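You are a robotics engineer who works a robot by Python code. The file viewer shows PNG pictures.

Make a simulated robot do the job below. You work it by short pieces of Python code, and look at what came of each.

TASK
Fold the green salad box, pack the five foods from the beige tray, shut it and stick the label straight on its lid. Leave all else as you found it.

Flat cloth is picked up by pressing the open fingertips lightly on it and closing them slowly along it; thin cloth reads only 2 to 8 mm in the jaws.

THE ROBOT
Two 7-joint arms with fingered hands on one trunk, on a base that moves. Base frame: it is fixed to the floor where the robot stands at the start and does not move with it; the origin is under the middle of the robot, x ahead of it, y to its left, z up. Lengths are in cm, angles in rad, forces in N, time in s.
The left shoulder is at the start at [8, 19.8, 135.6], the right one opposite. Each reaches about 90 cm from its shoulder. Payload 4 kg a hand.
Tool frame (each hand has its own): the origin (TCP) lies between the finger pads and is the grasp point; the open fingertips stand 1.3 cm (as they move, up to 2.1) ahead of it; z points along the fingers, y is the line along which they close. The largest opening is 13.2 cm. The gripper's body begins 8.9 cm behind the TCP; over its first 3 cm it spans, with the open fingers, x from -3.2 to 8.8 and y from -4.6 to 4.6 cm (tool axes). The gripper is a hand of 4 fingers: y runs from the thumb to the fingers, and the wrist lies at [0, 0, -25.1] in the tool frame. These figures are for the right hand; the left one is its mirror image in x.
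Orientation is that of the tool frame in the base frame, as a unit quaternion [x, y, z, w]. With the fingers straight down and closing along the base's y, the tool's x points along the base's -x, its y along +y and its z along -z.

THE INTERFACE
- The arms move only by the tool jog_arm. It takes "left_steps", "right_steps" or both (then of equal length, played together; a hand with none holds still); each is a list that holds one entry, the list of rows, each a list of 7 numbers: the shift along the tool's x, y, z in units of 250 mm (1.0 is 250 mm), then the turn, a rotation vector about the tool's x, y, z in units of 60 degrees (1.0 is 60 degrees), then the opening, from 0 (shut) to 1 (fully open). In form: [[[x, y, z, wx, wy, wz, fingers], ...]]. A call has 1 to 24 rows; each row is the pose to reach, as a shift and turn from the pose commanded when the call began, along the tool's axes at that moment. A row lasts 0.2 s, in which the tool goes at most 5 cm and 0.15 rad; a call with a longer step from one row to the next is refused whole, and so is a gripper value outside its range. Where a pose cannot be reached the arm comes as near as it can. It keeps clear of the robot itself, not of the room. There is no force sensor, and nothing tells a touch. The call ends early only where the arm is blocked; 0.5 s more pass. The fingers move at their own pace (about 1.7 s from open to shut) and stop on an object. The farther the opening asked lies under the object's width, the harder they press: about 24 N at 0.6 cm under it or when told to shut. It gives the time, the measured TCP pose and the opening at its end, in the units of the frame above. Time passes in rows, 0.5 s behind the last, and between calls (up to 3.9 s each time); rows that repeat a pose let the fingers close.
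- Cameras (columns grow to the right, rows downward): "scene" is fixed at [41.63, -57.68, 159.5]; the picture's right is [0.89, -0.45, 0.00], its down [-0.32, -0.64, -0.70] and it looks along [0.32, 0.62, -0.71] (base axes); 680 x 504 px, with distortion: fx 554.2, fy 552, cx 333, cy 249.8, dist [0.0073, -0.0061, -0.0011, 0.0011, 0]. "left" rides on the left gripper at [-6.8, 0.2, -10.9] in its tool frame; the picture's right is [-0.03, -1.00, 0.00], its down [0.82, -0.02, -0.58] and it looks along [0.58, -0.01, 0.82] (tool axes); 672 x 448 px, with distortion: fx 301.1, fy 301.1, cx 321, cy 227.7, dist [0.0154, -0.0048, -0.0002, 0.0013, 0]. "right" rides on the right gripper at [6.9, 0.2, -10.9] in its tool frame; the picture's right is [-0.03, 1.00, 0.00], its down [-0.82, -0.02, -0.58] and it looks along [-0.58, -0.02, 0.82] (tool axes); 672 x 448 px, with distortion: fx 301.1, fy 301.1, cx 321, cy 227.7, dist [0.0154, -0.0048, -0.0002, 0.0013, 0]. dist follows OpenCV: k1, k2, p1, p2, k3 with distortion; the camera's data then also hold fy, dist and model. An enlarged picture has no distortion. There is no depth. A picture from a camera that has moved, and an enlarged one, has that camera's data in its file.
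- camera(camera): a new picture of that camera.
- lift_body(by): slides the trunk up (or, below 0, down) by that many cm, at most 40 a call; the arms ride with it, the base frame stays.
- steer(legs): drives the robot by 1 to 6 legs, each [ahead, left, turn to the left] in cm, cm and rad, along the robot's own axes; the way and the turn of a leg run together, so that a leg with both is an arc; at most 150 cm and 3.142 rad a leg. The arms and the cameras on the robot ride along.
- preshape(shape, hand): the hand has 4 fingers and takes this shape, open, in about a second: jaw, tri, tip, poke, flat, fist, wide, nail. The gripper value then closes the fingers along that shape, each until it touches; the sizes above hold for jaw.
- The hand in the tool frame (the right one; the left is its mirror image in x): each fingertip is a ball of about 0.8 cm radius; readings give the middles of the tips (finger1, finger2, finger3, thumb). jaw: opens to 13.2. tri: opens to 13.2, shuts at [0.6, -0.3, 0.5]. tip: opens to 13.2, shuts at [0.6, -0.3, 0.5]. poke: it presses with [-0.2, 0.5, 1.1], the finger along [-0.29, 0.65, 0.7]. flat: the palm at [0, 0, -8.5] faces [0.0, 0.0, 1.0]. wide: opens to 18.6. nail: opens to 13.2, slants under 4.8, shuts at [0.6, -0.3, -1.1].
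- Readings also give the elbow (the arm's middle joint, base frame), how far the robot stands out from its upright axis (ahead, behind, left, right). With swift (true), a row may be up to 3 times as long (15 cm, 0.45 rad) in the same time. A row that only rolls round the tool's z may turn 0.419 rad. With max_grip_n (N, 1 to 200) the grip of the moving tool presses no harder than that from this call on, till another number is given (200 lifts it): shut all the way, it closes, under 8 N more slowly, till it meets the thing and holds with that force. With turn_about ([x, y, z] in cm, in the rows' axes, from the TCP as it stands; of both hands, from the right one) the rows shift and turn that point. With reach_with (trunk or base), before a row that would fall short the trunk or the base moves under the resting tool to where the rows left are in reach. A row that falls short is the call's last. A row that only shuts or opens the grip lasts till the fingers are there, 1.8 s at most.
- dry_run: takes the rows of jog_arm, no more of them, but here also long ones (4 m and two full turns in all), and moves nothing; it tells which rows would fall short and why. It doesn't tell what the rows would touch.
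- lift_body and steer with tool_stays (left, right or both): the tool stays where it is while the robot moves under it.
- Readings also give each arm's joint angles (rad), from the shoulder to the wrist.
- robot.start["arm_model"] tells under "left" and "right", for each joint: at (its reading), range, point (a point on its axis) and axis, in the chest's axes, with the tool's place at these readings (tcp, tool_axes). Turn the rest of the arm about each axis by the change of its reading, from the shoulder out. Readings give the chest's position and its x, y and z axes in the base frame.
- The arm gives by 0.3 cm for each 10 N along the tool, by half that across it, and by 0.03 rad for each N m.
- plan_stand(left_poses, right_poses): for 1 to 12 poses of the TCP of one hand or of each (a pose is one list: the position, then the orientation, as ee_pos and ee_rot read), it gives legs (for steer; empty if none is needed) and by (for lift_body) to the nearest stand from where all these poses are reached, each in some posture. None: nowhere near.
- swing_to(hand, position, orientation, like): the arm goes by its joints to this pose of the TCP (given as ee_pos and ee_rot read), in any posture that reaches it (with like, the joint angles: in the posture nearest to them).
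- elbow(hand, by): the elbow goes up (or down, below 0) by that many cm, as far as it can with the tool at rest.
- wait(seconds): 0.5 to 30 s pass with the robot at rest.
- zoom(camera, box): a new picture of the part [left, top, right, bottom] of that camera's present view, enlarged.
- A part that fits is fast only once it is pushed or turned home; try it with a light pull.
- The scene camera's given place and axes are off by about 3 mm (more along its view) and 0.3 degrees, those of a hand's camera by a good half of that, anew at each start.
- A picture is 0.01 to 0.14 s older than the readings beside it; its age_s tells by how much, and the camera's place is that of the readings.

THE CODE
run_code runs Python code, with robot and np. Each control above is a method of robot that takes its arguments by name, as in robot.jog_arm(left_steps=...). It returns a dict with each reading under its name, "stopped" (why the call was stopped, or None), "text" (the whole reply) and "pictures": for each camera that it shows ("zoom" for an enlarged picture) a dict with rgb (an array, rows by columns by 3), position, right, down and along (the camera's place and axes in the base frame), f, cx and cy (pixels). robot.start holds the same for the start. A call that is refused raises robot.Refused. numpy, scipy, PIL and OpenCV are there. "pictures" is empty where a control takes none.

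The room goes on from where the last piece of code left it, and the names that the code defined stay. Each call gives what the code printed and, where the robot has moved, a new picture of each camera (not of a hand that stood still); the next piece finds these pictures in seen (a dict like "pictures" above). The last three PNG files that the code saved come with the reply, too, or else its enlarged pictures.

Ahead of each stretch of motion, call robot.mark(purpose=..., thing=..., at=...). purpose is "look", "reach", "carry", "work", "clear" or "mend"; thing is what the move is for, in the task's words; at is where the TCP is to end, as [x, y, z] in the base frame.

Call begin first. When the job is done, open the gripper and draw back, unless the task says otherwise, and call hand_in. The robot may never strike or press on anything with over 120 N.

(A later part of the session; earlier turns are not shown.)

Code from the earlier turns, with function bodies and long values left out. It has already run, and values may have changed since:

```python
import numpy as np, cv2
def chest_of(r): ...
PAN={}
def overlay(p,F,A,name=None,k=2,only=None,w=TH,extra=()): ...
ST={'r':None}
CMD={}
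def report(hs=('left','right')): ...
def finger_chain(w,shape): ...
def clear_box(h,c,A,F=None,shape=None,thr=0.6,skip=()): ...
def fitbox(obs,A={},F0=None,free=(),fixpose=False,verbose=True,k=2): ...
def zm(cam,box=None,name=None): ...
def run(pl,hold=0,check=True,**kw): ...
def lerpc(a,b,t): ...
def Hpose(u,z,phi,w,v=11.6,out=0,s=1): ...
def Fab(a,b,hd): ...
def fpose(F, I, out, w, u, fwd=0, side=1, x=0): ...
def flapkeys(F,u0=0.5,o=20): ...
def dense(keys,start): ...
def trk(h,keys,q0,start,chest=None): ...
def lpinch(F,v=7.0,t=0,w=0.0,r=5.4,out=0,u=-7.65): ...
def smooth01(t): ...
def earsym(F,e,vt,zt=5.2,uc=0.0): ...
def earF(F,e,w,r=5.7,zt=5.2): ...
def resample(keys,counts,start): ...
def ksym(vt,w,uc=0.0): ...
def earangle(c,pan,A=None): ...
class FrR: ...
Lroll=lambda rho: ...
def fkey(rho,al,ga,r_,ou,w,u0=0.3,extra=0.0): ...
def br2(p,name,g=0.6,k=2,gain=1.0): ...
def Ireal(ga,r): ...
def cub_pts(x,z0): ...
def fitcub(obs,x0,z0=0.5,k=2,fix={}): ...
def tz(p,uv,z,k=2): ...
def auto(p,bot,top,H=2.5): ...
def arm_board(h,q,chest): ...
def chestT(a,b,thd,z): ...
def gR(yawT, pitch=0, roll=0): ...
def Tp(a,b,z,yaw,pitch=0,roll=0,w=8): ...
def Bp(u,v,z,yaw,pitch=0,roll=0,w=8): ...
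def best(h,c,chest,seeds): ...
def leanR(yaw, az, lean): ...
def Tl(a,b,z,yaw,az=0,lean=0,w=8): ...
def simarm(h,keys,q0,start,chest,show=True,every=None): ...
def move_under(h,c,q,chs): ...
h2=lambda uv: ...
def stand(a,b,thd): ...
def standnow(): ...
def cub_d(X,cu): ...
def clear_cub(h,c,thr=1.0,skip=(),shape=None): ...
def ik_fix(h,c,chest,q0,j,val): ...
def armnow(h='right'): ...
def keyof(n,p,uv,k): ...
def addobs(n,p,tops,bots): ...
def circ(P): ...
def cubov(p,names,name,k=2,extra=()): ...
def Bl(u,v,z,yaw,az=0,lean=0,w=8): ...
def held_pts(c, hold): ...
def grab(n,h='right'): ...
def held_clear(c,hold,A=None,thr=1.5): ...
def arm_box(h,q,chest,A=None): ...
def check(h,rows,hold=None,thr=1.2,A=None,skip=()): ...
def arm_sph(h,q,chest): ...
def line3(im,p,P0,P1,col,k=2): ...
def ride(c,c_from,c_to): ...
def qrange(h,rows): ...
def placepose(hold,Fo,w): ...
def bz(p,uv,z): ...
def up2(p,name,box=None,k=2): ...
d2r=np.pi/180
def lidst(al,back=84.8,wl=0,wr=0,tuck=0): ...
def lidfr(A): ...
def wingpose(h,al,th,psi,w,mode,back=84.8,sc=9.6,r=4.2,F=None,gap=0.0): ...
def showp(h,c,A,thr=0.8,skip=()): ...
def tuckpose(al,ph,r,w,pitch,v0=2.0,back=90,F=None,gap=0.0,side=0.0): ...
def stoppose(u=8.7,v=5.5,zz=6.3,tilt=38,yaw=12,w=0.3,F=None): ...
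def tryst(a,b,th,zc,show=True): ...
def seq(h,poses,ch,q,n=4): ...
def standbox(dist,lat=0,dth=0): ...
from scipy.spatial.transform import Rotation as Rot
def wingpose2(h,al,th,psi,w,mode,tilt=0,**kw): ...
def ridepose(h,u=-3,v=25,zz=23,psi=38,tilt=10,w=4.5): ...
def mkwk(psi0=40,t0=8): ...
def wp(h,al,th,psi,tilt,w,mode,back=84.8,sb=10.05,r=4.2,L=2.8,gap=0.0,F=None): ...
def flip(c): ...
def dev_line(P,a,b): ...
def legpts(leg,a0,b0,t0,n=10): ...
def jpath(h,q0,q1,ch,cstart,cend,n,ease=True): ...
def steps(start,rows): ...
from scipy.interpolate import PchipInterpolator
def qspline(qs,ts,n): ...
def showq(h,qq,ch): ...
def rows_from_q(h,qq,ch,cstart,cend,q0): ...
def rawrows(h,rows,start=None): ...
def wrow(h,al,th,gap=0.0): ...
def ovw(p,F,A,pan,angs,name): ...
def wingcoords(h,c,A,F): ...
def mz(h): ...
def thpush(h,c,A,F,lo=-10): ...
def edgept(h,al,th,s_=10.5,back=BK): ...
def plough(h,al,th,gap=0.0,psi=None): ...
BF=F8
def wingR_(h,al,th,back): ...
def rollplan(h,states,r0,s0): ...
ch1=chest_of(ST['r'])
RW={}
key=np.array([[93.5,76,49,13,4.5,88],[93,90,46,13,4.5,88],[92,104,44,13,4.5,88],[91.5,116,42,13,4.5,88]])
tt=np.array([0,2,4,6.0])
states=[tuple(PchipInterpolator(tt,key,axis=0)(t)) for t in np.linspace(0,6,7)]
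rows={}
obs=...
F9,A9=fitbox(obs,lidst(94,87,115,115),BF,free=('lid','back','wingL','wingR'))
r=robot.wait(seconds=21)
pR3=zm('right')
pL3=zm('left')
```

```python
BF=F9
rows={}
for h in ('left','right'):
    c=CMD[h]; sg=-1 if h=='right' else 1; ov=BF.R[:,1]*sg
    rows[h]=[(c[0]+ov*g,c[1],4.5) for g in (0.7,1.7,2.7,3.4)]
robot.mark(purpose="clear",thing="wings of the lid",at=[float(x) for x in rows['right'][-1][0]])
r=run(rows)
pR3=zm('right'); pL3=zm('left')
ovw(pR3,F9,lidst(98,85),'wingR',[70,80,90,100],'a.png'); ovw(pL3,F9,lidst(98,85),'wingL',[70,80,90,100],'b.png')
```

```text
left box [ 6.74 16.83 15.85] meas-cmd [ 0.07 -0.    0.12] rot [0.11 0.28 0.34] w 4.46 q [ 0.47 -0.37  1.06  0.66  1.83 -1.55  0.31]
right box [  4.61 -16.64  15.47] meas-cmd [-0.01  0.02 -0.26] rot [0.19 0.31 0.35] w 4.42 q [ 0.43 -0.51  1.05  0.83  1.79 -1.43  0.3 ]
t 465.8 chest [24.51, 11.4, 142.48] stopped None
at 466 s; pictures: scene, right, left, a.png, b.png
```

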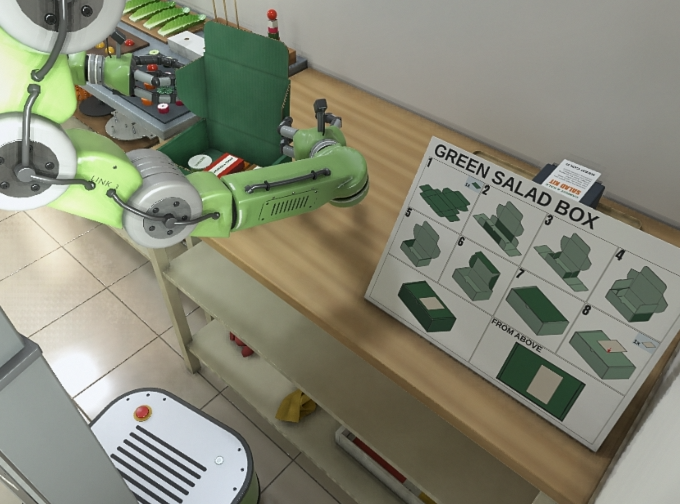

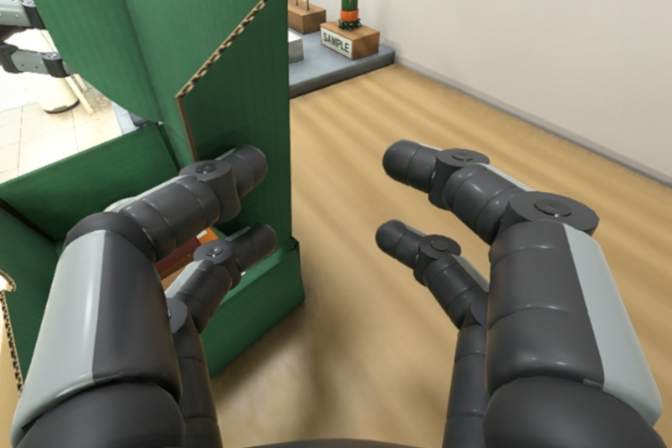

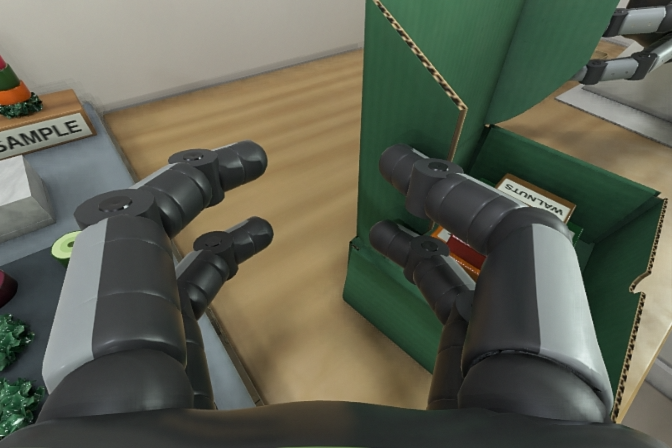

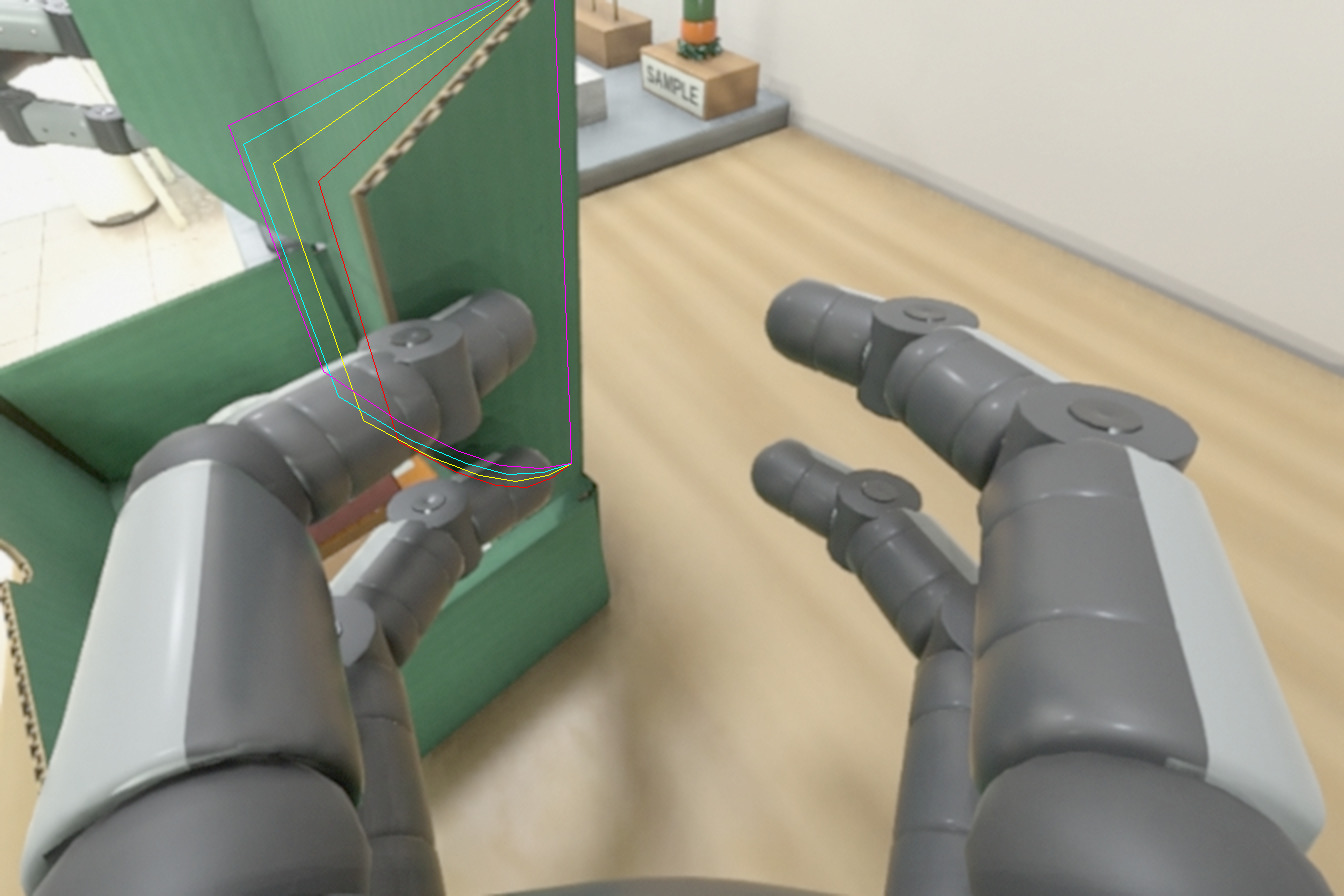

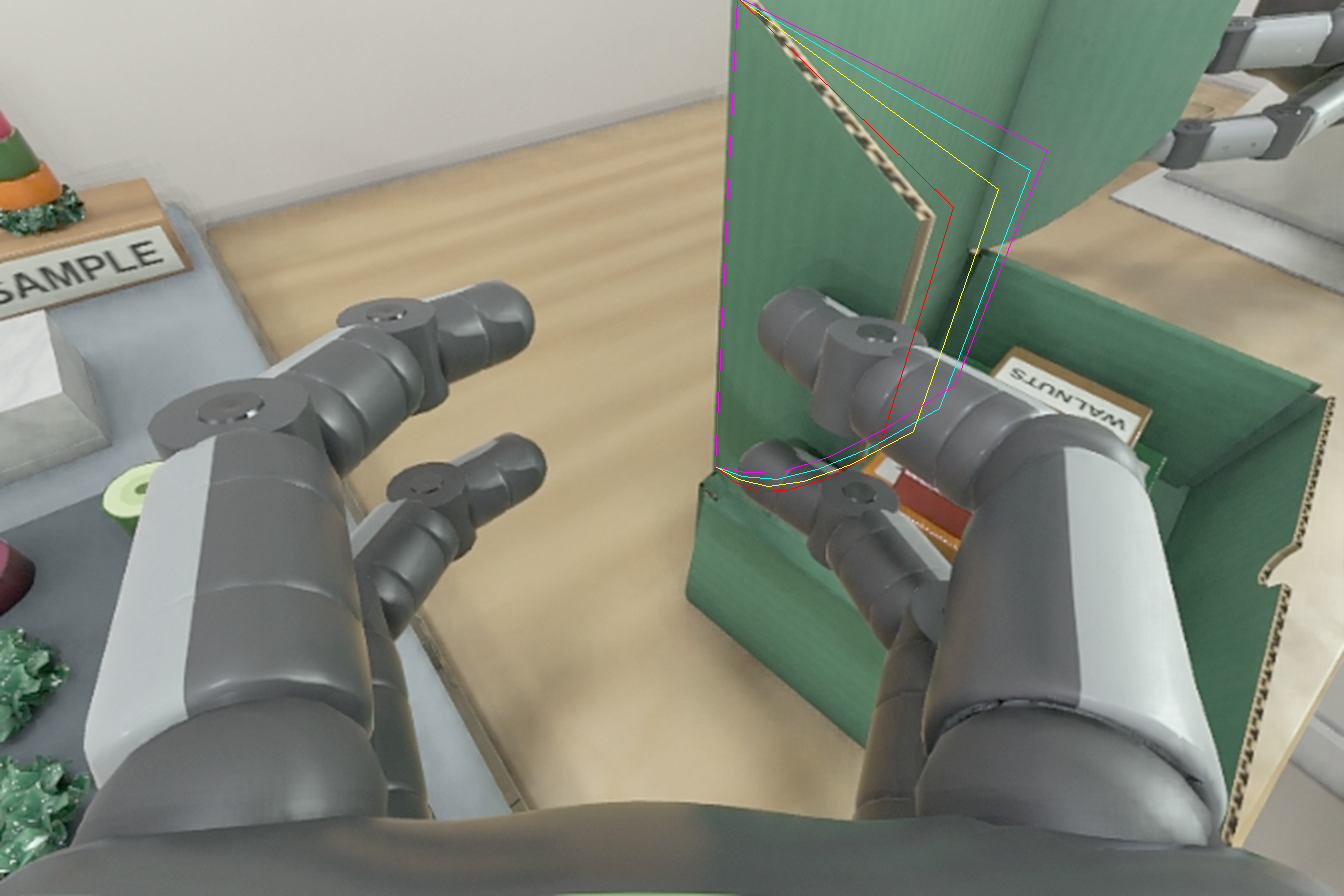

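```python
obs=[(pR3,'wingR',(27.1,-17.6,0.15),(358,192)),(pR3,'base',(7.8,-12.22,0),(608,600)),(pR3,'back',(15.1,-11.83,0),(597,485)),(pR3,'back',(15.1,11.3,0.3),(320,248)),(pR3,'front',(-14.1,0,0.3),(30,578)),
(pL3,'wingL',(27.1,17.6,0.15),(929,216)),(pL3,'base',(7.8,12.22,0),(687,596)),(pL3,'front',(-14.1,0,0.3),(1260,580)),(pL3,'back',(15.1,11.83,0),(701,484)),(pL3,'front',(-15.1,-11.83,0.15),(1332,398)),(pL3,'wingR',(21.6,-17.6,0.15),(1173,128)),(pL3,'back',(15.1,-11.3,0.3),(975,252)),(pL3,'wingL',(29.3,11.15,0.15),(745,-8))]
F10,A10=fitbox(obs,lidst(98,85,66,63),BF,free=('lid','back','wingL','wingR')); print(BF.inv(F10.o),(F10.th-BF.th)/d2r)
for h in ('right','left'): print(thpush(h,mz(h),A10,F10)); wingcoords(h,mz(h),A10,F10)
pzr=zm('right',[130,100,330,280],'a.png'); pzl=zm('left',[340,100,540,280],'b.png')
```

```text
pose [64.2  38.35 84.15] 30.89 deg in old frame [-0.11 -0.22  0.  ] {'lid': np.float64(-4.2), 'back': np.float64(85.5), 'wingL': np.float64(63.2), 'wingR': np.float64(64.8)} res [0.04 0.15 0.26 0.22 0.66 0.04 0.15 0.52 0.22 0.25 0.16 0.2  0.21]
[-0.11 -0.22  0.  ] 0.3847516240082989
(69, 'dist-')
r upF s8.9 r4.9 n0.68|out2.7 fwd4.1  ;  s9.1 r7.2 n0.50|out3.5 fwd6.3  ;  s9.4 r10.8 n0.44|out5.0 fwd9.6
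r loF s5.3 r5.3 n1.18|out3.3 fwd4.3  ;  s5.5 r7.5 n0.99|out4.1 fwd6.4  ;  s5.9 r11.1 n0.93|out5.6 fwd9.7
r upR s9.4 r2.5 n6.20|out6.7 fwd-0.3  ;  s9.8 r4.0 n7.93|out8.9 fwd0.3  ;  s10.4 r6.5 n10.48|out12.2 fwd1.4
(62, 'dist-')
l upF s9.3 r5.1 n1.31|out3.5 fwd3.9  ;  s9.5 r7.4 n1.03|out4.2 fwd6.1  ;  s9.8 r10.9 n0.81|out5.7 fwd9.4
l loF s5.7 r5.5 n1.79|out4.1 fwd4.1  ;  s5.9 r7.7 n1.51|out4.8 fwd6.2  ;  s6.3 r11.3 n1.29|out6.3 fwd9.5
l upR s9.8 r3.0 n6.96|out7.6 fwd-0.5  ;  s10.2 r4.5 n8.62|out9.7 fwd0.2  ;  s10.8 r7.1 n11.04|out13.1 fwd1.4
at 466 s; pictures: a.png, b.png
```

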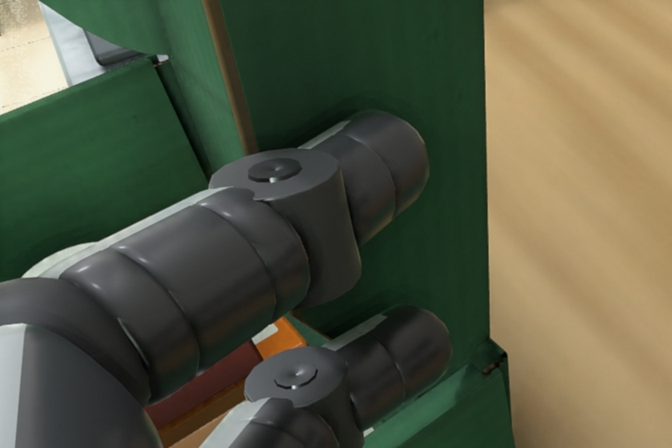

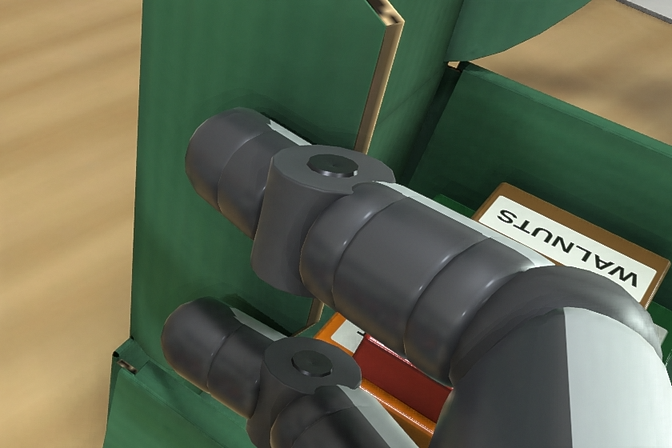

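```python
BF=F10; BK=85.5
def tuckpt(al,ph,t,back):
    H,s,d=lidfr(lidst(al,back)); C=H+s*14.95
    tv=s*np.cos(ph*d2r)+d*np.sin(ph*d2r); n=s*np.sin(ph*d2r)-d*np.cos(ph*d2r)
    return C+tv*t,tv,n
def tp(h,al,ph,psi,tilt,w,mode,v0=4.0,L=2.4,r=4.6,gap=0.0,back=None):
    back=back or BK; sg=-1 if h=='right' else 1
    o=np.array([0,sg,0.]); d=np.array([-1.,0,0]); s=np.array([0,0,1.])
    zh=-o*np.cos(psi*d2r)-d*np.sin(psi*d2r); yf=d*np.cos(psi*d2r)-o*np.sin(psi*d2r)
    z=zh*np.cos(tilt*d2r)-s*np.sin(tilt*d2r); xu=zh*np.sin(tilt*d2r)+s*np.cos(tilt*d2r)
    ch=np.array(finger_chain(w,'jaw')); tipv=-xu*1.8+yf*ch[3][0]+z*ch[3][1]
    if mode=='edge':
        l1=np.linalg.norm(ch[3]-ch[2]); a2=(ch[1]-ch[2])/np.linalg.norm(ch[1]-ch[2])
        pc=ch[2]+a2*(L-l1); Q=-xu*1.8+yf*pc[0]+z*pc[1]
        fd=yf*a2[0]+z*a2[1]; nb=np.cross(o,fd); nb/=np.linalg.norm(nb); nb*=np.sign(nb[2])
        E,tv,n=tuckpt(al,ph,6.85,back); P=E+n*0.1+nb*(0.96+gap)-Q
    else:
        E,tv,n=tuckpt(al,ph,r,back); P=E+n*(0.95+gap)-tipv
    P[1]=sg*v0-tipv[1]
    x=xu if h=='right' else -xu
    return (BF.o+BF.R@P,BF.R@np.column_stack([x,np.cross(z,x),z]),w)
tk=[(98.7,0,20,'edge'),(91,0,20,'edge'),(84,2,20,'edge'),(82,12,18,'edge'),(85,28,15,'edge'),(90,45,12,'edge'),(95,65,9,'edge'),(99,85,7,'edge'),(100.5,98,7,'face'),(101,108,7,'face')]
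TP=[tp('left',al,ph,36,tl,5.5,m) for al,ph,tl,m in tk]
for c,k in zip(TP,tk): print(k,end=' '); showp('left',c,lidst(k[0],BK,58,58,k[1]),thr=2.0)
ch1=chest_of(ST['r'])
qs,es=seq('left',[CMD['left']]+TP,ch1,np.array(ST['r']['left_joint angles']),3); print(np.round(qs[:,[0,1,5]].T,2),es.max())
pz=zm('scene',[160,0,320,160],'a.png'); overlay(pz,BF,A10,'ov.png',only=['tuck','lid','wingL','wingR','front'])
```

```text
(98.7, 0, 20, 'edge') l [16.91  5.97 31.11] w 5.5 wrist [ 3.  25.1 39.7] {'tuck': (-0.1, 'mid-')}
(91, 0, 20, 'edge') l [14.    5.97 31.37] w 5.5 wrist [ 0.1 25.1 40. ] {'tuck': (-0.09, 'mid-')}
(84, 2, 20, 'edge') l [11.1   5.97 31.24] w 5.5 wrist [-2.8 25.1 39.8] {'tuck': (-0.08, 'mid-')}
(82, 12, 18, 'edge') l [ 9.13  6.02 30.94] w 5.5 wrist [-4.9 25.3 38.7] {'tuck': (-0.06, 'mid-')}
(85, 28, 15, 'edge') l [ 8.42  6.1  30.48] w 5.5 wrist [-5.8 25.7 37. ] {'tuck': (-0.05, 'mid-')}
(90, 45, 12, 'edge') l [ 8.5   6.18 29.78] w 5.5 wrist [-5.9 26.  35. ] {'tuck': (-0.05, 'mid-')}
(95, 65, 9, 'edge') l [ 8.6   6.26 28.44] w 5.5 wrist [-6.  26.3 32.4] {'tuck': (-0.04, 'mid-')}
(99, 85, 7, 'edge') l [ 8.83  6.31 26.63] w 5.5 wrist [-5.8 26.5 29.7] {'lid': (1.7, 'mid+'), 'tuck': (-0.04, 'mid-')}
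(100.5, 98, 7, 'face') l [ 9.11  6.31 25.27] w 5.5 wrist [-5.5 26.5 28.3] {'lid': (0.46, 'mid+'), 'tuck': (0.0, 'tip-'), 'wingL': (1.25, 'mid+')}
(101, 108, 7, 'face') l [ 9.11  6.31 24.48] w 5.5 wrist [-5.5 26.5 27.5] {'lid': (-0.26, 'mid+'), 'tuck': (-0.26, 'mid+'), 'wingL': (0.5, 'mid+')}
[[ 0.48  0.14  0.15  0.17  0.19  0.2   0.21  0.22  0.22  0.22  0.22]
 [-0.36 -0.17 -0.32 -0.47 -0.57 -0.6  -0.59 -0.56 -0.51 -0.48 -0.47]
 [-1.56 -1.45 -1.48 -1.5  -1.49 -1.47 -1.45 -1.44 -1.42 -1.42 -1.41]] 0.009902232834461702
at 466 s; pictures: a.png, ov.png
```

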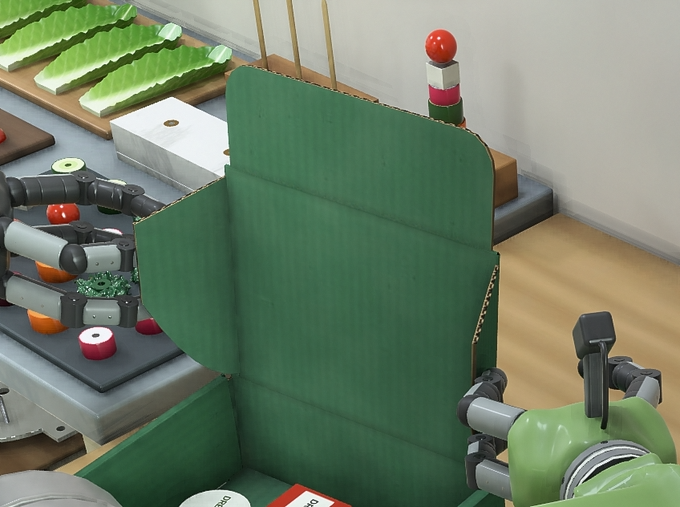

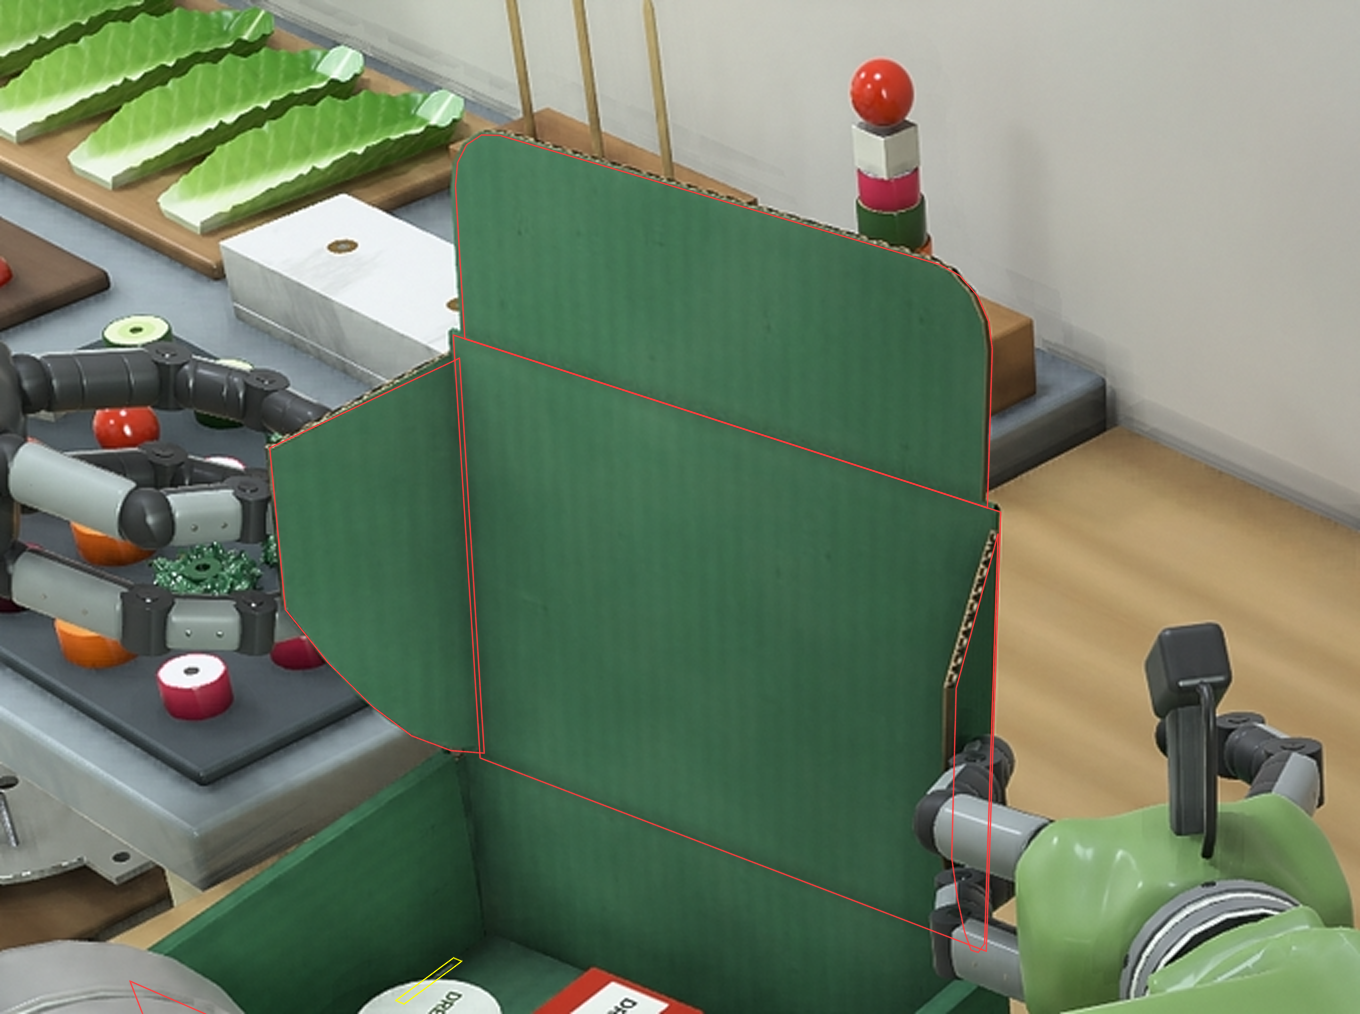

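```python
TP=[tp('left',al,ph,34,tl,7.0,m,v0=3.5,L=2.5) for al,ph,tl,m in tk]
for c,k in list(zip(TP,tk))[-3:]: print(k,end=' '); showp('left',c,lidst(k[0],BK,58,58,k[1]),thr=2.0)
hovT=tp('left',98.7,0,34,20,7.0,'edge',v0=3.5,L=2.5,gap=1.3)
cL=CMD['left']; cR=CMD['right']; ov=BF.R[:,1]
k1=(cL[0]+ov*2.2+np.array([0,0,0.8]),cL[1],4.7)
k2=(BF.o+BF.R@np.array([9,18.5,25.]),lerpc(cL,hovT,0.4)[1],5.6)
k3=(BF.o+BF.R@np.array([13.5,14.5,32.]),lerpc(cL,hovT,0.8)[1],6.5)
rowsL=resample([k1,k2,k3,hovT],[2,3,3,4],cL)
from scipy.ndimage import gaussian_filter1d
rowsR=[(cR[0]-ov*g,cR[1],4.5) for g in (0.8,1.7,2.3)]; rowsR+= [rowsR[-1]]*(len(rowsL)-3)
A_=lidst(98.7,BK,52,52,0)
print(steps(cL,rowsL)); 
for c in rowsL: showp('left',c,A_,thr=2.0)
qs,es=seq('left',[cL]+rowsL+TP,ch1,np.array(ST['r']['left_joint angles']),1); print(np.round(qs[:,1],2),es.max())
```

```text
(99, 85, 7, 'edge') l [ 9.42  6.13 26.6 ] w 7.0 wrist [-4.5 26.8 29.7] {'tuck': (-0.03, 'mid-')}
(100.5, 98, 7, 'face') l [ 9.81  6.13 25.27] w 7.0 wrist [-4.1 26.8 28.3] {'lid': (1.11, 'mid+'), 'tuck': (0.0, 'tip-'), 'wingL': (1.75, 'mid+')}
(101, 108, 7, 'face') l [ 9.82  6.13 24.48] w 7.0 wrist [-4.1 26.8 27.5] {'lid': (0.57, 'mid+'), 'tuck': (0.0, 'tip-'), 'wingL': (1.1, 'mid+')}
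[3.08 0.02]
l [ 7.23 18.26 15.93] w 4.6 wrist [-9.  36.4 22. ] {'wingL': (-0.16, 'dist-')}
l [ 7.23 19.36 16.33] w 4.7 wrist [-9.  37.5 22.4] {'wingL': (0.85, 'tip-')}
l [ 7.82 19.08 19.22] w 5.0 wrist [-8.1 37.4 25.6] {'wingL': (0.73, 'tip-')}
l [ 8.41 18.79 22.11] w 5.3 wrist [-7.1 37.4 28.9] {'wingL': (0.76, 'tip-')}
l [ 9.  18.5 25. ] w 5.6 wrist [-6.1 37.3 32.1] {}
l [10.5  17.17 27.33] w 5.9 wrist [-4.2 36.1 34.7] {}
l [12.   15.83 29.67] w 6.2 wrist [-2.3 35.  37.4] {}
l [13.5 14.5 32. ] w 6.5 wrist [-0.3 33.8 40.1] {}
l [14.64 12.32 32.05] w 6.62 wrist [ 1.  31.7 40.3] {'tuck': (0.53, 'tip-')}
l [15.77 10.14 32.11] w 6.75 wrist [ 2.3 29.6 40.4] {'tuck': (0.39, 'tip-')}
l [16.91  7.96 32.16] w 6.88 wrist [ 3.6 27.5 40.6] {'tuck': (0.79, 'dist-')}
l [18.05  5.78 32.21] w 7.0 wrist [ 4.9 25.3 40.8] {'tuck': (1.2, 'mid-')}
[-0.36 -0.34 -0.32 -0.35 -0.36 -0.36 -0.32 -0.27 -0.21 -0.19 -0.15 -0.11 -0.07 -0.09 -0.25 -0.4  -0.5  -0.53 -0.51 -0.49 -0.44 -0.41 -0.4 ] 0.0069879315579602416
at 466 s; pictures: none, as the robot has not moved
```

```python
k1=(cL[0]+ov*2.8+np.array([0,0,0.8]),cL[1],4.7)
k2=(BF.o+BF.R@np.array([9.8,19.3,25.5]),lerpc(cL,hovT,0.4)[1],5.6)
k3=(BF.o+BF.R@np.array([14.5,14.8,33.2]),lerpc(cL,hovT,0.8)[1],6.5)
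k4=(hovT[0]+np.array([0,0,0.5]),hovT[1],7.0)
rowsL=resample([k1,k2,k3,k4],[2,3,3,3],cL)
rowsL+=[tp('left',98.7,0,34,20,7.0,'edge',v0=3.5,L=2.5,gap=0.5),TP[0],TP[1],TP[2],lerpc(TP[2],TP[3],0.55),TP[3],lerpc(TP[3],TP[4],0.5),TP[4],lerpc(TP[4],TP[5],0.55)]
rowsR=[(cR[0]-ov*g,cR[1],4.5) for g in (0.8,1.7,2.3)]; rowsR+= [rowsR[-1]]*(len(rowsL)-3)
print(steps(cL,rowsL),[clear_box('left',c,A_,BF,thr=1.2) for c in rowsL[:12]])
robot.mark(purpose="work",thing="tuck flap of the lid",at=[float(x) for x in rowsL[-1][0]])
r=run({'left':rowsL,'right':rowsR})
pz=zm('scene',[160,0,320,160],'a.png'); overlay(pz,BF,lidst(88,BK,52,52,37),'ov.png',only=['tuck','lid','wingL','wingR','front'])
```

```text
[3.36 0.03] [{'wingL': (0.14, 'dist-')}, {}, {}, {}, {}, {}, {}, {}, {}, {}, {}, {'tuck': (0.41, 'mid-')}]
left box [ 7.95  5.54 30.55] meas-cmd [0.09 0.   0.3 ] rot [-0.11  0.78 -0.15] w 7.0 q [ 0.2  -0.52  1.37  0.86  1.71 -1.51  0.68]
right box [  4.53 -18.8   15.58] meas-cmd [ 0.03  0.16 -0.15] rot [ 0.15  0.29 -0.  ] w 4.42 q [ 0.49 -0.47  1.04  0.79  1.81 -1.5   0.32]
t 470.3 chest [24.59, 11.27, 142.82] stopped None
at 470 s; pictures: scene, right, left, a.png, ov.png
```

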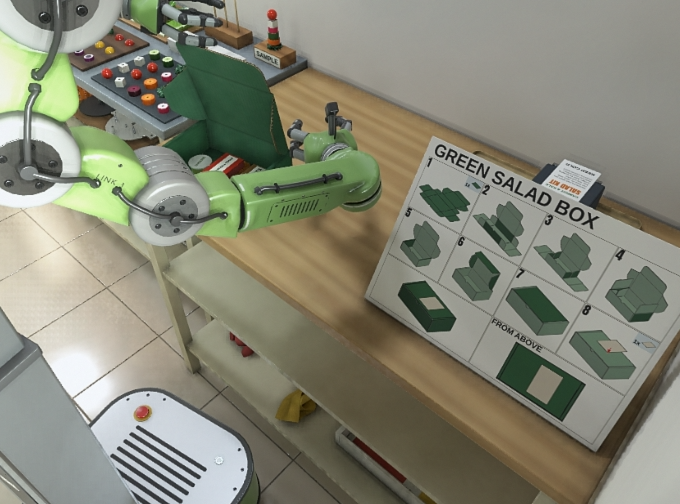

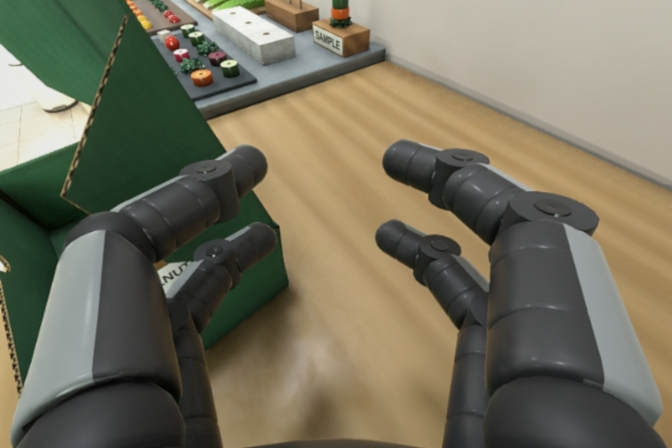

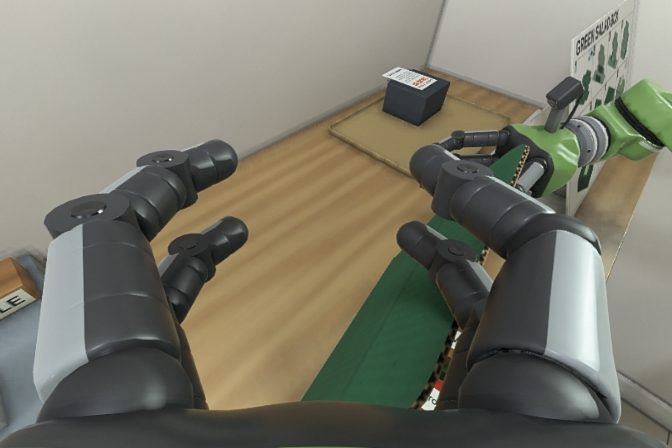

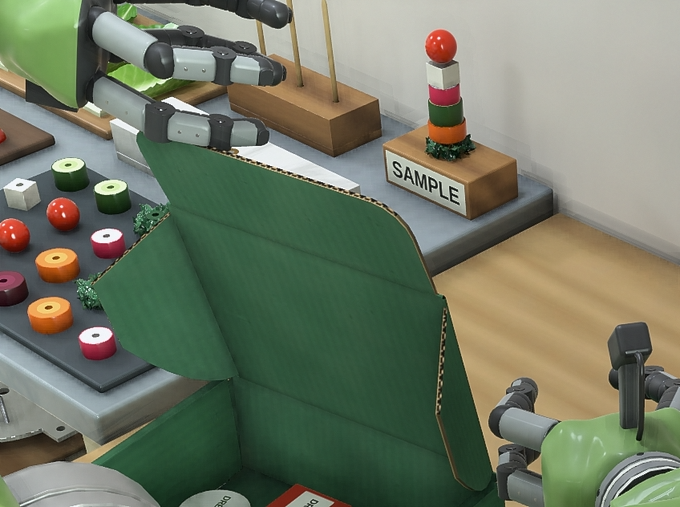

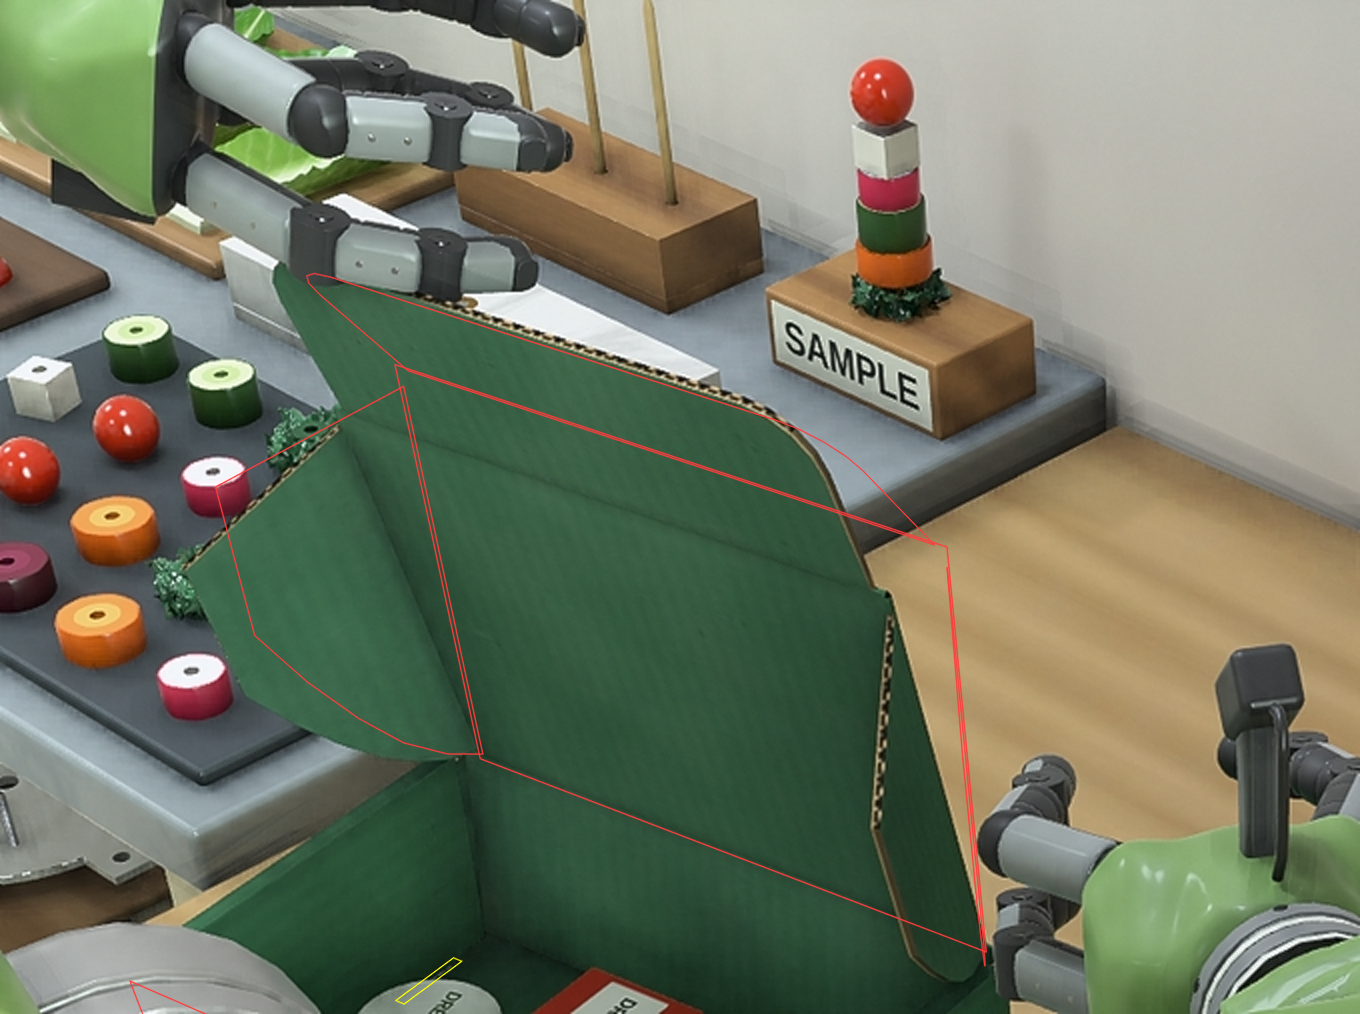

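```python
pR3=seen['right']; pL3=seen['left']; 
obs=[(pz,'lid',(30.05,-11,0.15),(886,595)),(pz,'lid',(30.05,11,0.15),(340,409)),(pz,'wingR',(27.1,-17.6,0.15),(878,826)),(pz,'wingR',(21.6,-17.6,0.15),(913,950)),(pz,'wingL',(27.1,17.6,0.15),(186,567)),(pz,'wingL',(21.6,17.6,0.15),(243,694)),(pz,'tuck',(36.9,-8.5,0.15),(760,410)),(pz,'back',(15.1,11.3,0.3),(460,760)),
(pR3,'wingR',(27.1,-17.6,0.15),(124,390)),(pR3,'base',(7.8,-12.22,0),(576,570)),(pR3,'wingR',(29.3,-11.2,0.15),(252,32))]
F11,A11=fitbox(obs,lidst(74,87,58,58,3),BF,free=('lid','back','wingL','wingR','tuck')); print(BF.inv(F11.o),(F11.th-BF.th)/d2r,'alpha',180-A11['lid']-A11['back'])
overlay(pz,F11,A11,'ov.png',only=['tuck','lid','wingL','wingR','front','sideL','sideR','back']); overlay(pL3,F11,A11,'b.png',only=['tuck','lid'])
print(clear_box('left',mz('left'),A11,F11,thr=1.5)); print(np.round(ST['r']['left_fingertips'],2).tolist())
pzz=zm('right',[150,180,330,320],'a.png')
```

```text
pose [64.15 38.44 84.15] 30.74 deg in old frame [0.01 0.1  0.  ] {'lid': np.float64(12.9), 'back': np.float64(88.6), 'wingL': np.float64(64.3), 'wingR': np.float64(62.5), 'tuck': np.float64(9.6)} res [0.16 0.19 0.08 0.26 0.13 0.17 0.4  0.18 0.15 0.1  0.36]
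[0.01 0.1  0.  ] -0.15597108836054202 alpha 78.5350704722279
{'tuck': (-0.25, 'mid-')}
[[-1.93, 4.32, 0.57], [1.87, 4.35, 0.53], [1.84, -4.35, 0.53], [-1.8, -4.34, 0.48]]
at 470 s; pictures: ov.png, b.png, a.png
```

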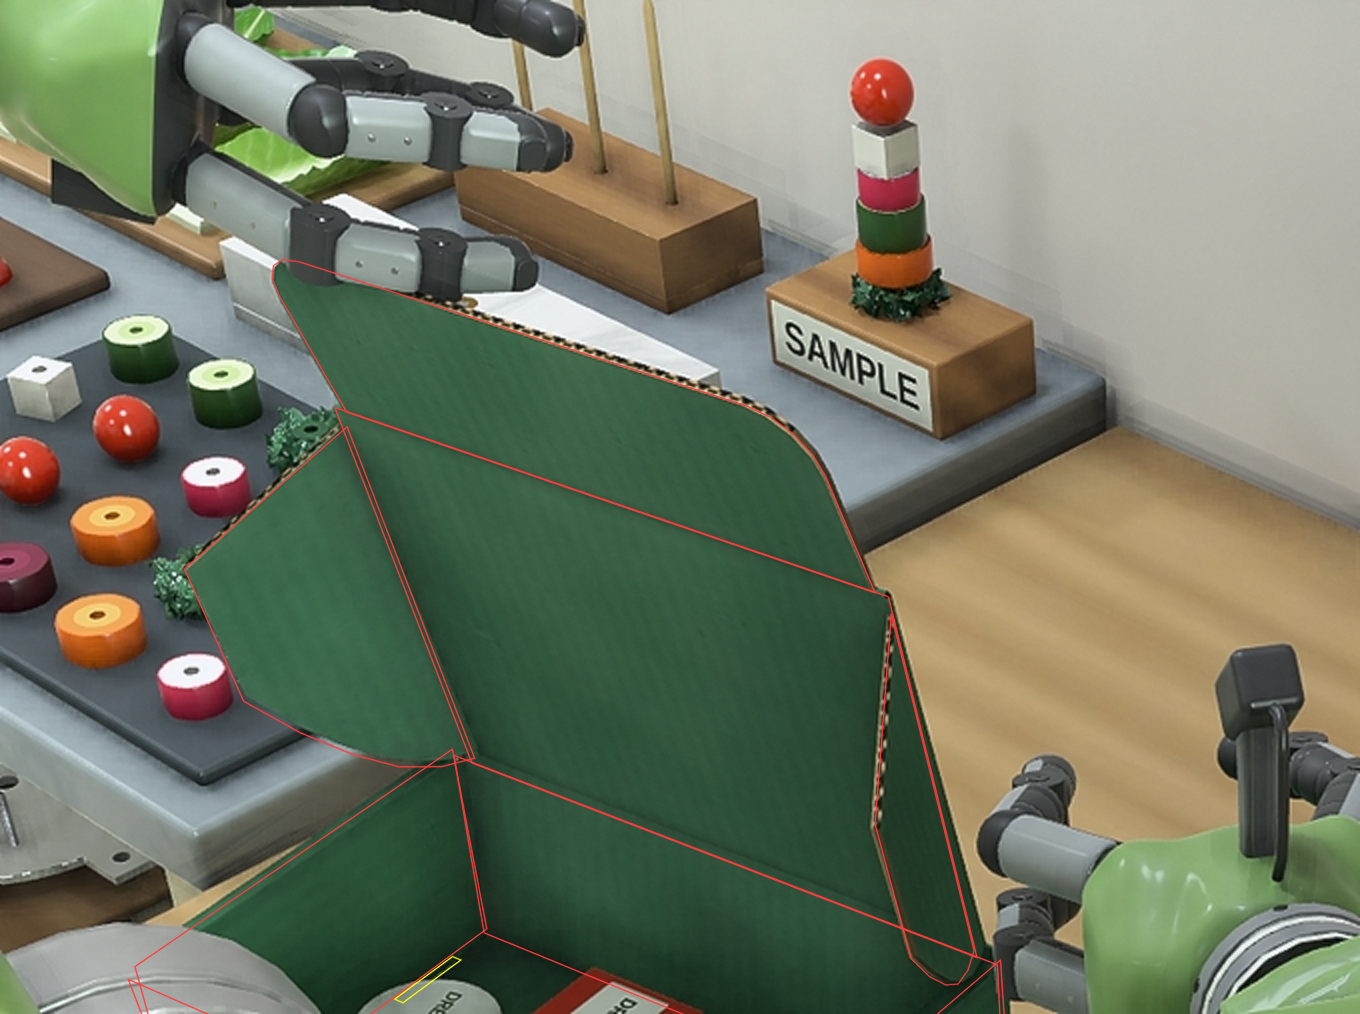

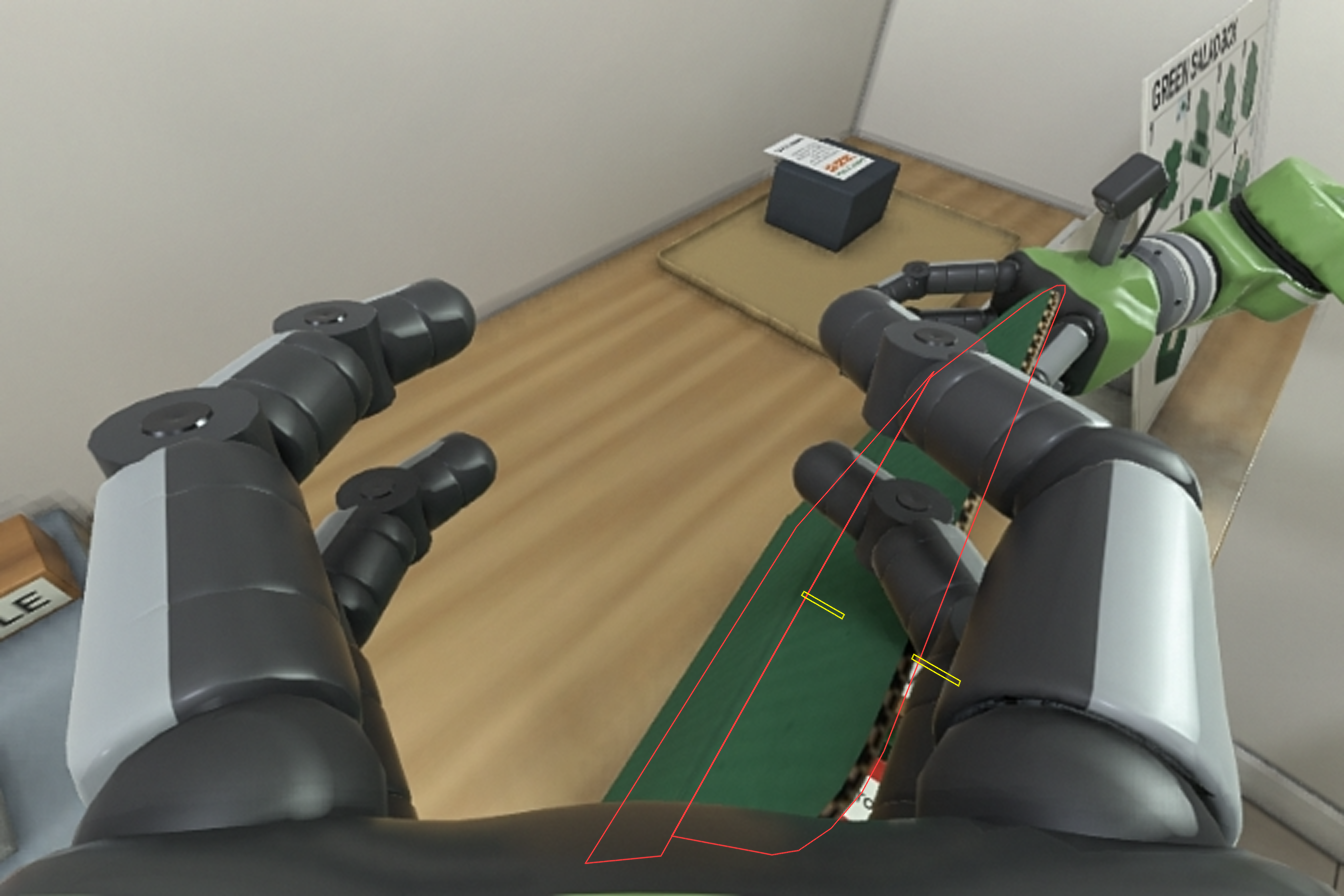

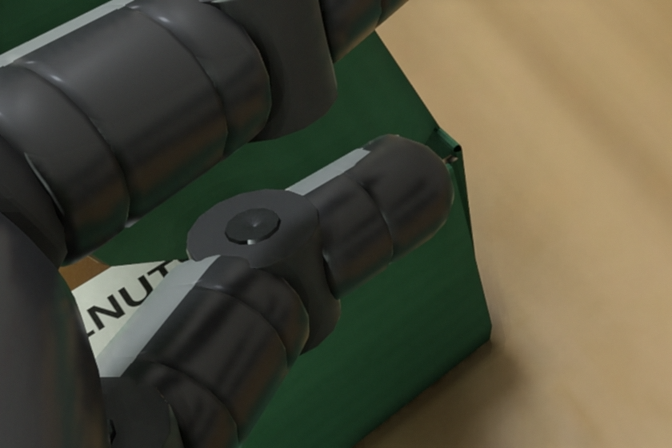

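```python
BF=F11
def tipP(h,u,v,zz,psi,tilt,w):
    sg=-1 if h=='right' else 1
    o=np.array([0,sg,0.]); d=np.array([-1.,0,0]); s=np.array([0,0,1.])
    zh=-o*np.cos(psi*d2r)-d*np.sin(psi*d2r); yf=d*np.cos(psi*d2r)-o*np.sin(psi*d2r)
    z=zh*np.cos(tilt*d2r)-s*np.sin(tilt*d2r); xu=zh*np.sin(tilt*d2r)+s*np.cos(tilt*d2r)
    ch=np.array(finger_chain(w,'jaw')); tipv=-xu*1.8+yf*ch[3][0]+z*ch[3][1]
    x=xu if h=='right' else -xu
    return (BF.o+BF.R@(np.array([u,v,zz])-tipv),BF.R@np.column_stack([x,np.cross(z,x),z]),w)
c=CMD['left']; print('tip now',np.round(BF.inv(c[0]+c[1]@np.array([1.8,4.3,0.5])),2),'edge',np.round(tuckpt(78.5,9.6,6.85,88.6)[0],2))
def phpush(h,c,al,back):
    sk=tuple(k for k in PAN if k!='tuck')
    for ph in range(150,-5,-1):
        o=clear_box(h,c,lidst(al,back,63,63,ph),BF,thr=0.0,skip=sk)
        if o: return ph+1,o['tuck'][1]
path=[(4.8,3.4,28.35,34,11,7),(4.0,3.3,28.1,34,8,7),(3.5,3.2,27.4,34,6,7),(3.2,3.2,26.4,34,4,7),(3.0,3.2,25.3,34,4,7),(2.9,3.2,24.2,34,4,7),(2.9,3.2,23.3,34,4,7)]
rowsL=[tipP('left',*k) for k in path]
for c in rowsL: print(np.round(BF.inv(c[0]),1),[phpush('left',c,al,88) for al in (78.5,84,90)],clear_box('left',c,lidst(90,88,63,63,130),BF,thr=1.5,skip=('tuck',)))
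ch1=chest_of(ST['r']); qs,es=seq('left',rowsL,ch1,np.array(ST['r']['left_joint angles']),1); print(np.round(qs[:,1],2),es.max(),steps(CMD['left'],rowsL))
```

```text
tip now [12.64  8.25 28.18] edge [ 2.39  0.   28.64]
[ 8.3  5.9 30.2] [(22, 'mid-'), (33, 'mid-'), (42, 'dist-')] {}
[ 7.4  5.9 30. ] [(28, 'mid-'), (38, 'mid-'), (47, 'dist-')] {}
[ 6.9  5.9 29.2] [(39, 'mid-'), (47, 'mid-'), (55, 'dist-')] {}
[ 6.6  5.9 28.2] [(50, 'prox-'), (58, 'mid-'), (65, 'mid-')] {}
[ 6.4  5.9 27.1] [(61, 'prox-'), (67, 'mid-'), (75, 'mid-')] {}
[ 6.3  5.9 26. ] [(70, 'prox-'), (77, 'mid-'), (85, 'mid-')] {'lid': (1.04, 'mid+')}
[ 6.3  5.9 25.1] [(78, 'prox-'), (86, 'tip-'), (93, 'tip-')] {'lid': (0.33, 'mid+'), 'wingL': (0.91, 'mid+')}
[-0.54 -0.57 -0.58 -0.57 -0.56 -0.55 -0.54] 0.008432432563992995 [1.12 0.05]
at 470 s; pictures: none, as the robot has not moved
```

```python
def tipP2(h,u,v,zz,psi,tilt,w,roll):
    c=tipP(h,u,v,zz,psi,tilt,w); T=BF.o+BF.R@np.array([u,v,zz])
    best=None
    for sgn in (1,-1):
        Q=Rot.from_rotvec(c[1][:,2]*roll*d2r*sgn).as_matrix(); P=T+Q@(c[0]-T)
        if best is None or P[2]>best[0][2]: best=(P,Q@c[1],w)
    return best
path=[(4.8,3.4,28.35,34,12,7,2),(4.0,3.3,28.1,34,10,7,5),(3.5,3.2,27.4,34,8,7,8),(3.2,3.2,26.4,34,7,7,11),(3.0,3.2,25.3,34,7,7,13),(2.9,3.2,24.2,34,7,7,14),(2.9,3.2,23.3,34,7,7,14)]
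rowsL=[tipP2('left',*k) for k in path]
for c in rowsL: print(np.round(BF.inv(c[0]),1),[phpush('left',c,al,88) for al in (78.5,84,90)],clear_box('left',c,lidst(90,88,63,63,130),BF,thr=1.5,skip=('tuck',)))
qs,es=seq('left',rowsL,ch1,np.array(ST['r']['left_joint angles']),1); print(np.round(qs[:,1],2),es.max(),steps(CMD['left'],rowsL))
if qs[:,1].min()>-0.66:
    robot.mark(purpose="work",thing="tuck flap of the lid",at=[float(x) for x in rowsL[-1][0]])
    r=run({'left':rowsL})
    pz=zm('scene',[160,0,320,160],'a.png'); overlay(pz,BF,lidst(84,88,63,63,86),'ov.png',only=['tuck','lid','wingL','wingR','front'])
```

```text
[ 8.3  5.8 30.4] [(21, 'mid-'), (32, 'mid-'), (42, 'dist-')] {}
[ 7.4  5.7 30.3] [(28, 'mid-'), (37, 'mid-'), (47, 'dist-')] {}
[ 6.7  5.6 29.8] [(39, 'mid-'), (48, 'mid-'), (55, 'dist-')] {}
[ 6.3  5.5 29. ] [(51, 'prox-'), (58, 'mid-'), (65, 'mid-')] {}
[ 6.   5.5 28.1] [(61, 'prox-'), (68, 'mid-'), (75, 'mid-')] {}
[ 5.9  5.4 27. ] [(71, 'prox-'), (78, 'mid-'), (85, 'mid-')] {}
[ 5.9  5.4 26.1] [(79, 'prox-'), (86, 'mid-'), (93, 'tip-')] {}
[-0.55 -0.58 -0.6  -0.6  -0.6  -0.59 -0.58] 0.011010906754920726 [1.04 0.06]
left box [ 4.67  5.12 26.54] meas-cmd [-0.04 -0.14  0.21] rot [-0.02  0.71  0.15] w 6.95 q [ 0.23 -0.58  1.21  0.95  1.86 -1.48  0.24]
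right box [  4.52 -18.79  15.61] meas-cmd [ 0.03  0.17 -0.12] rot [0.18 0.22 0.18] w 4.42 q [ 0.49 -0.47  1.04  0.79  1.81 -1.5   0.32]
t 472.1 chest [24.55, 11.27, 142.81] stopped None
at 472 s; pictures: scene, left, a.png, ov.png
```

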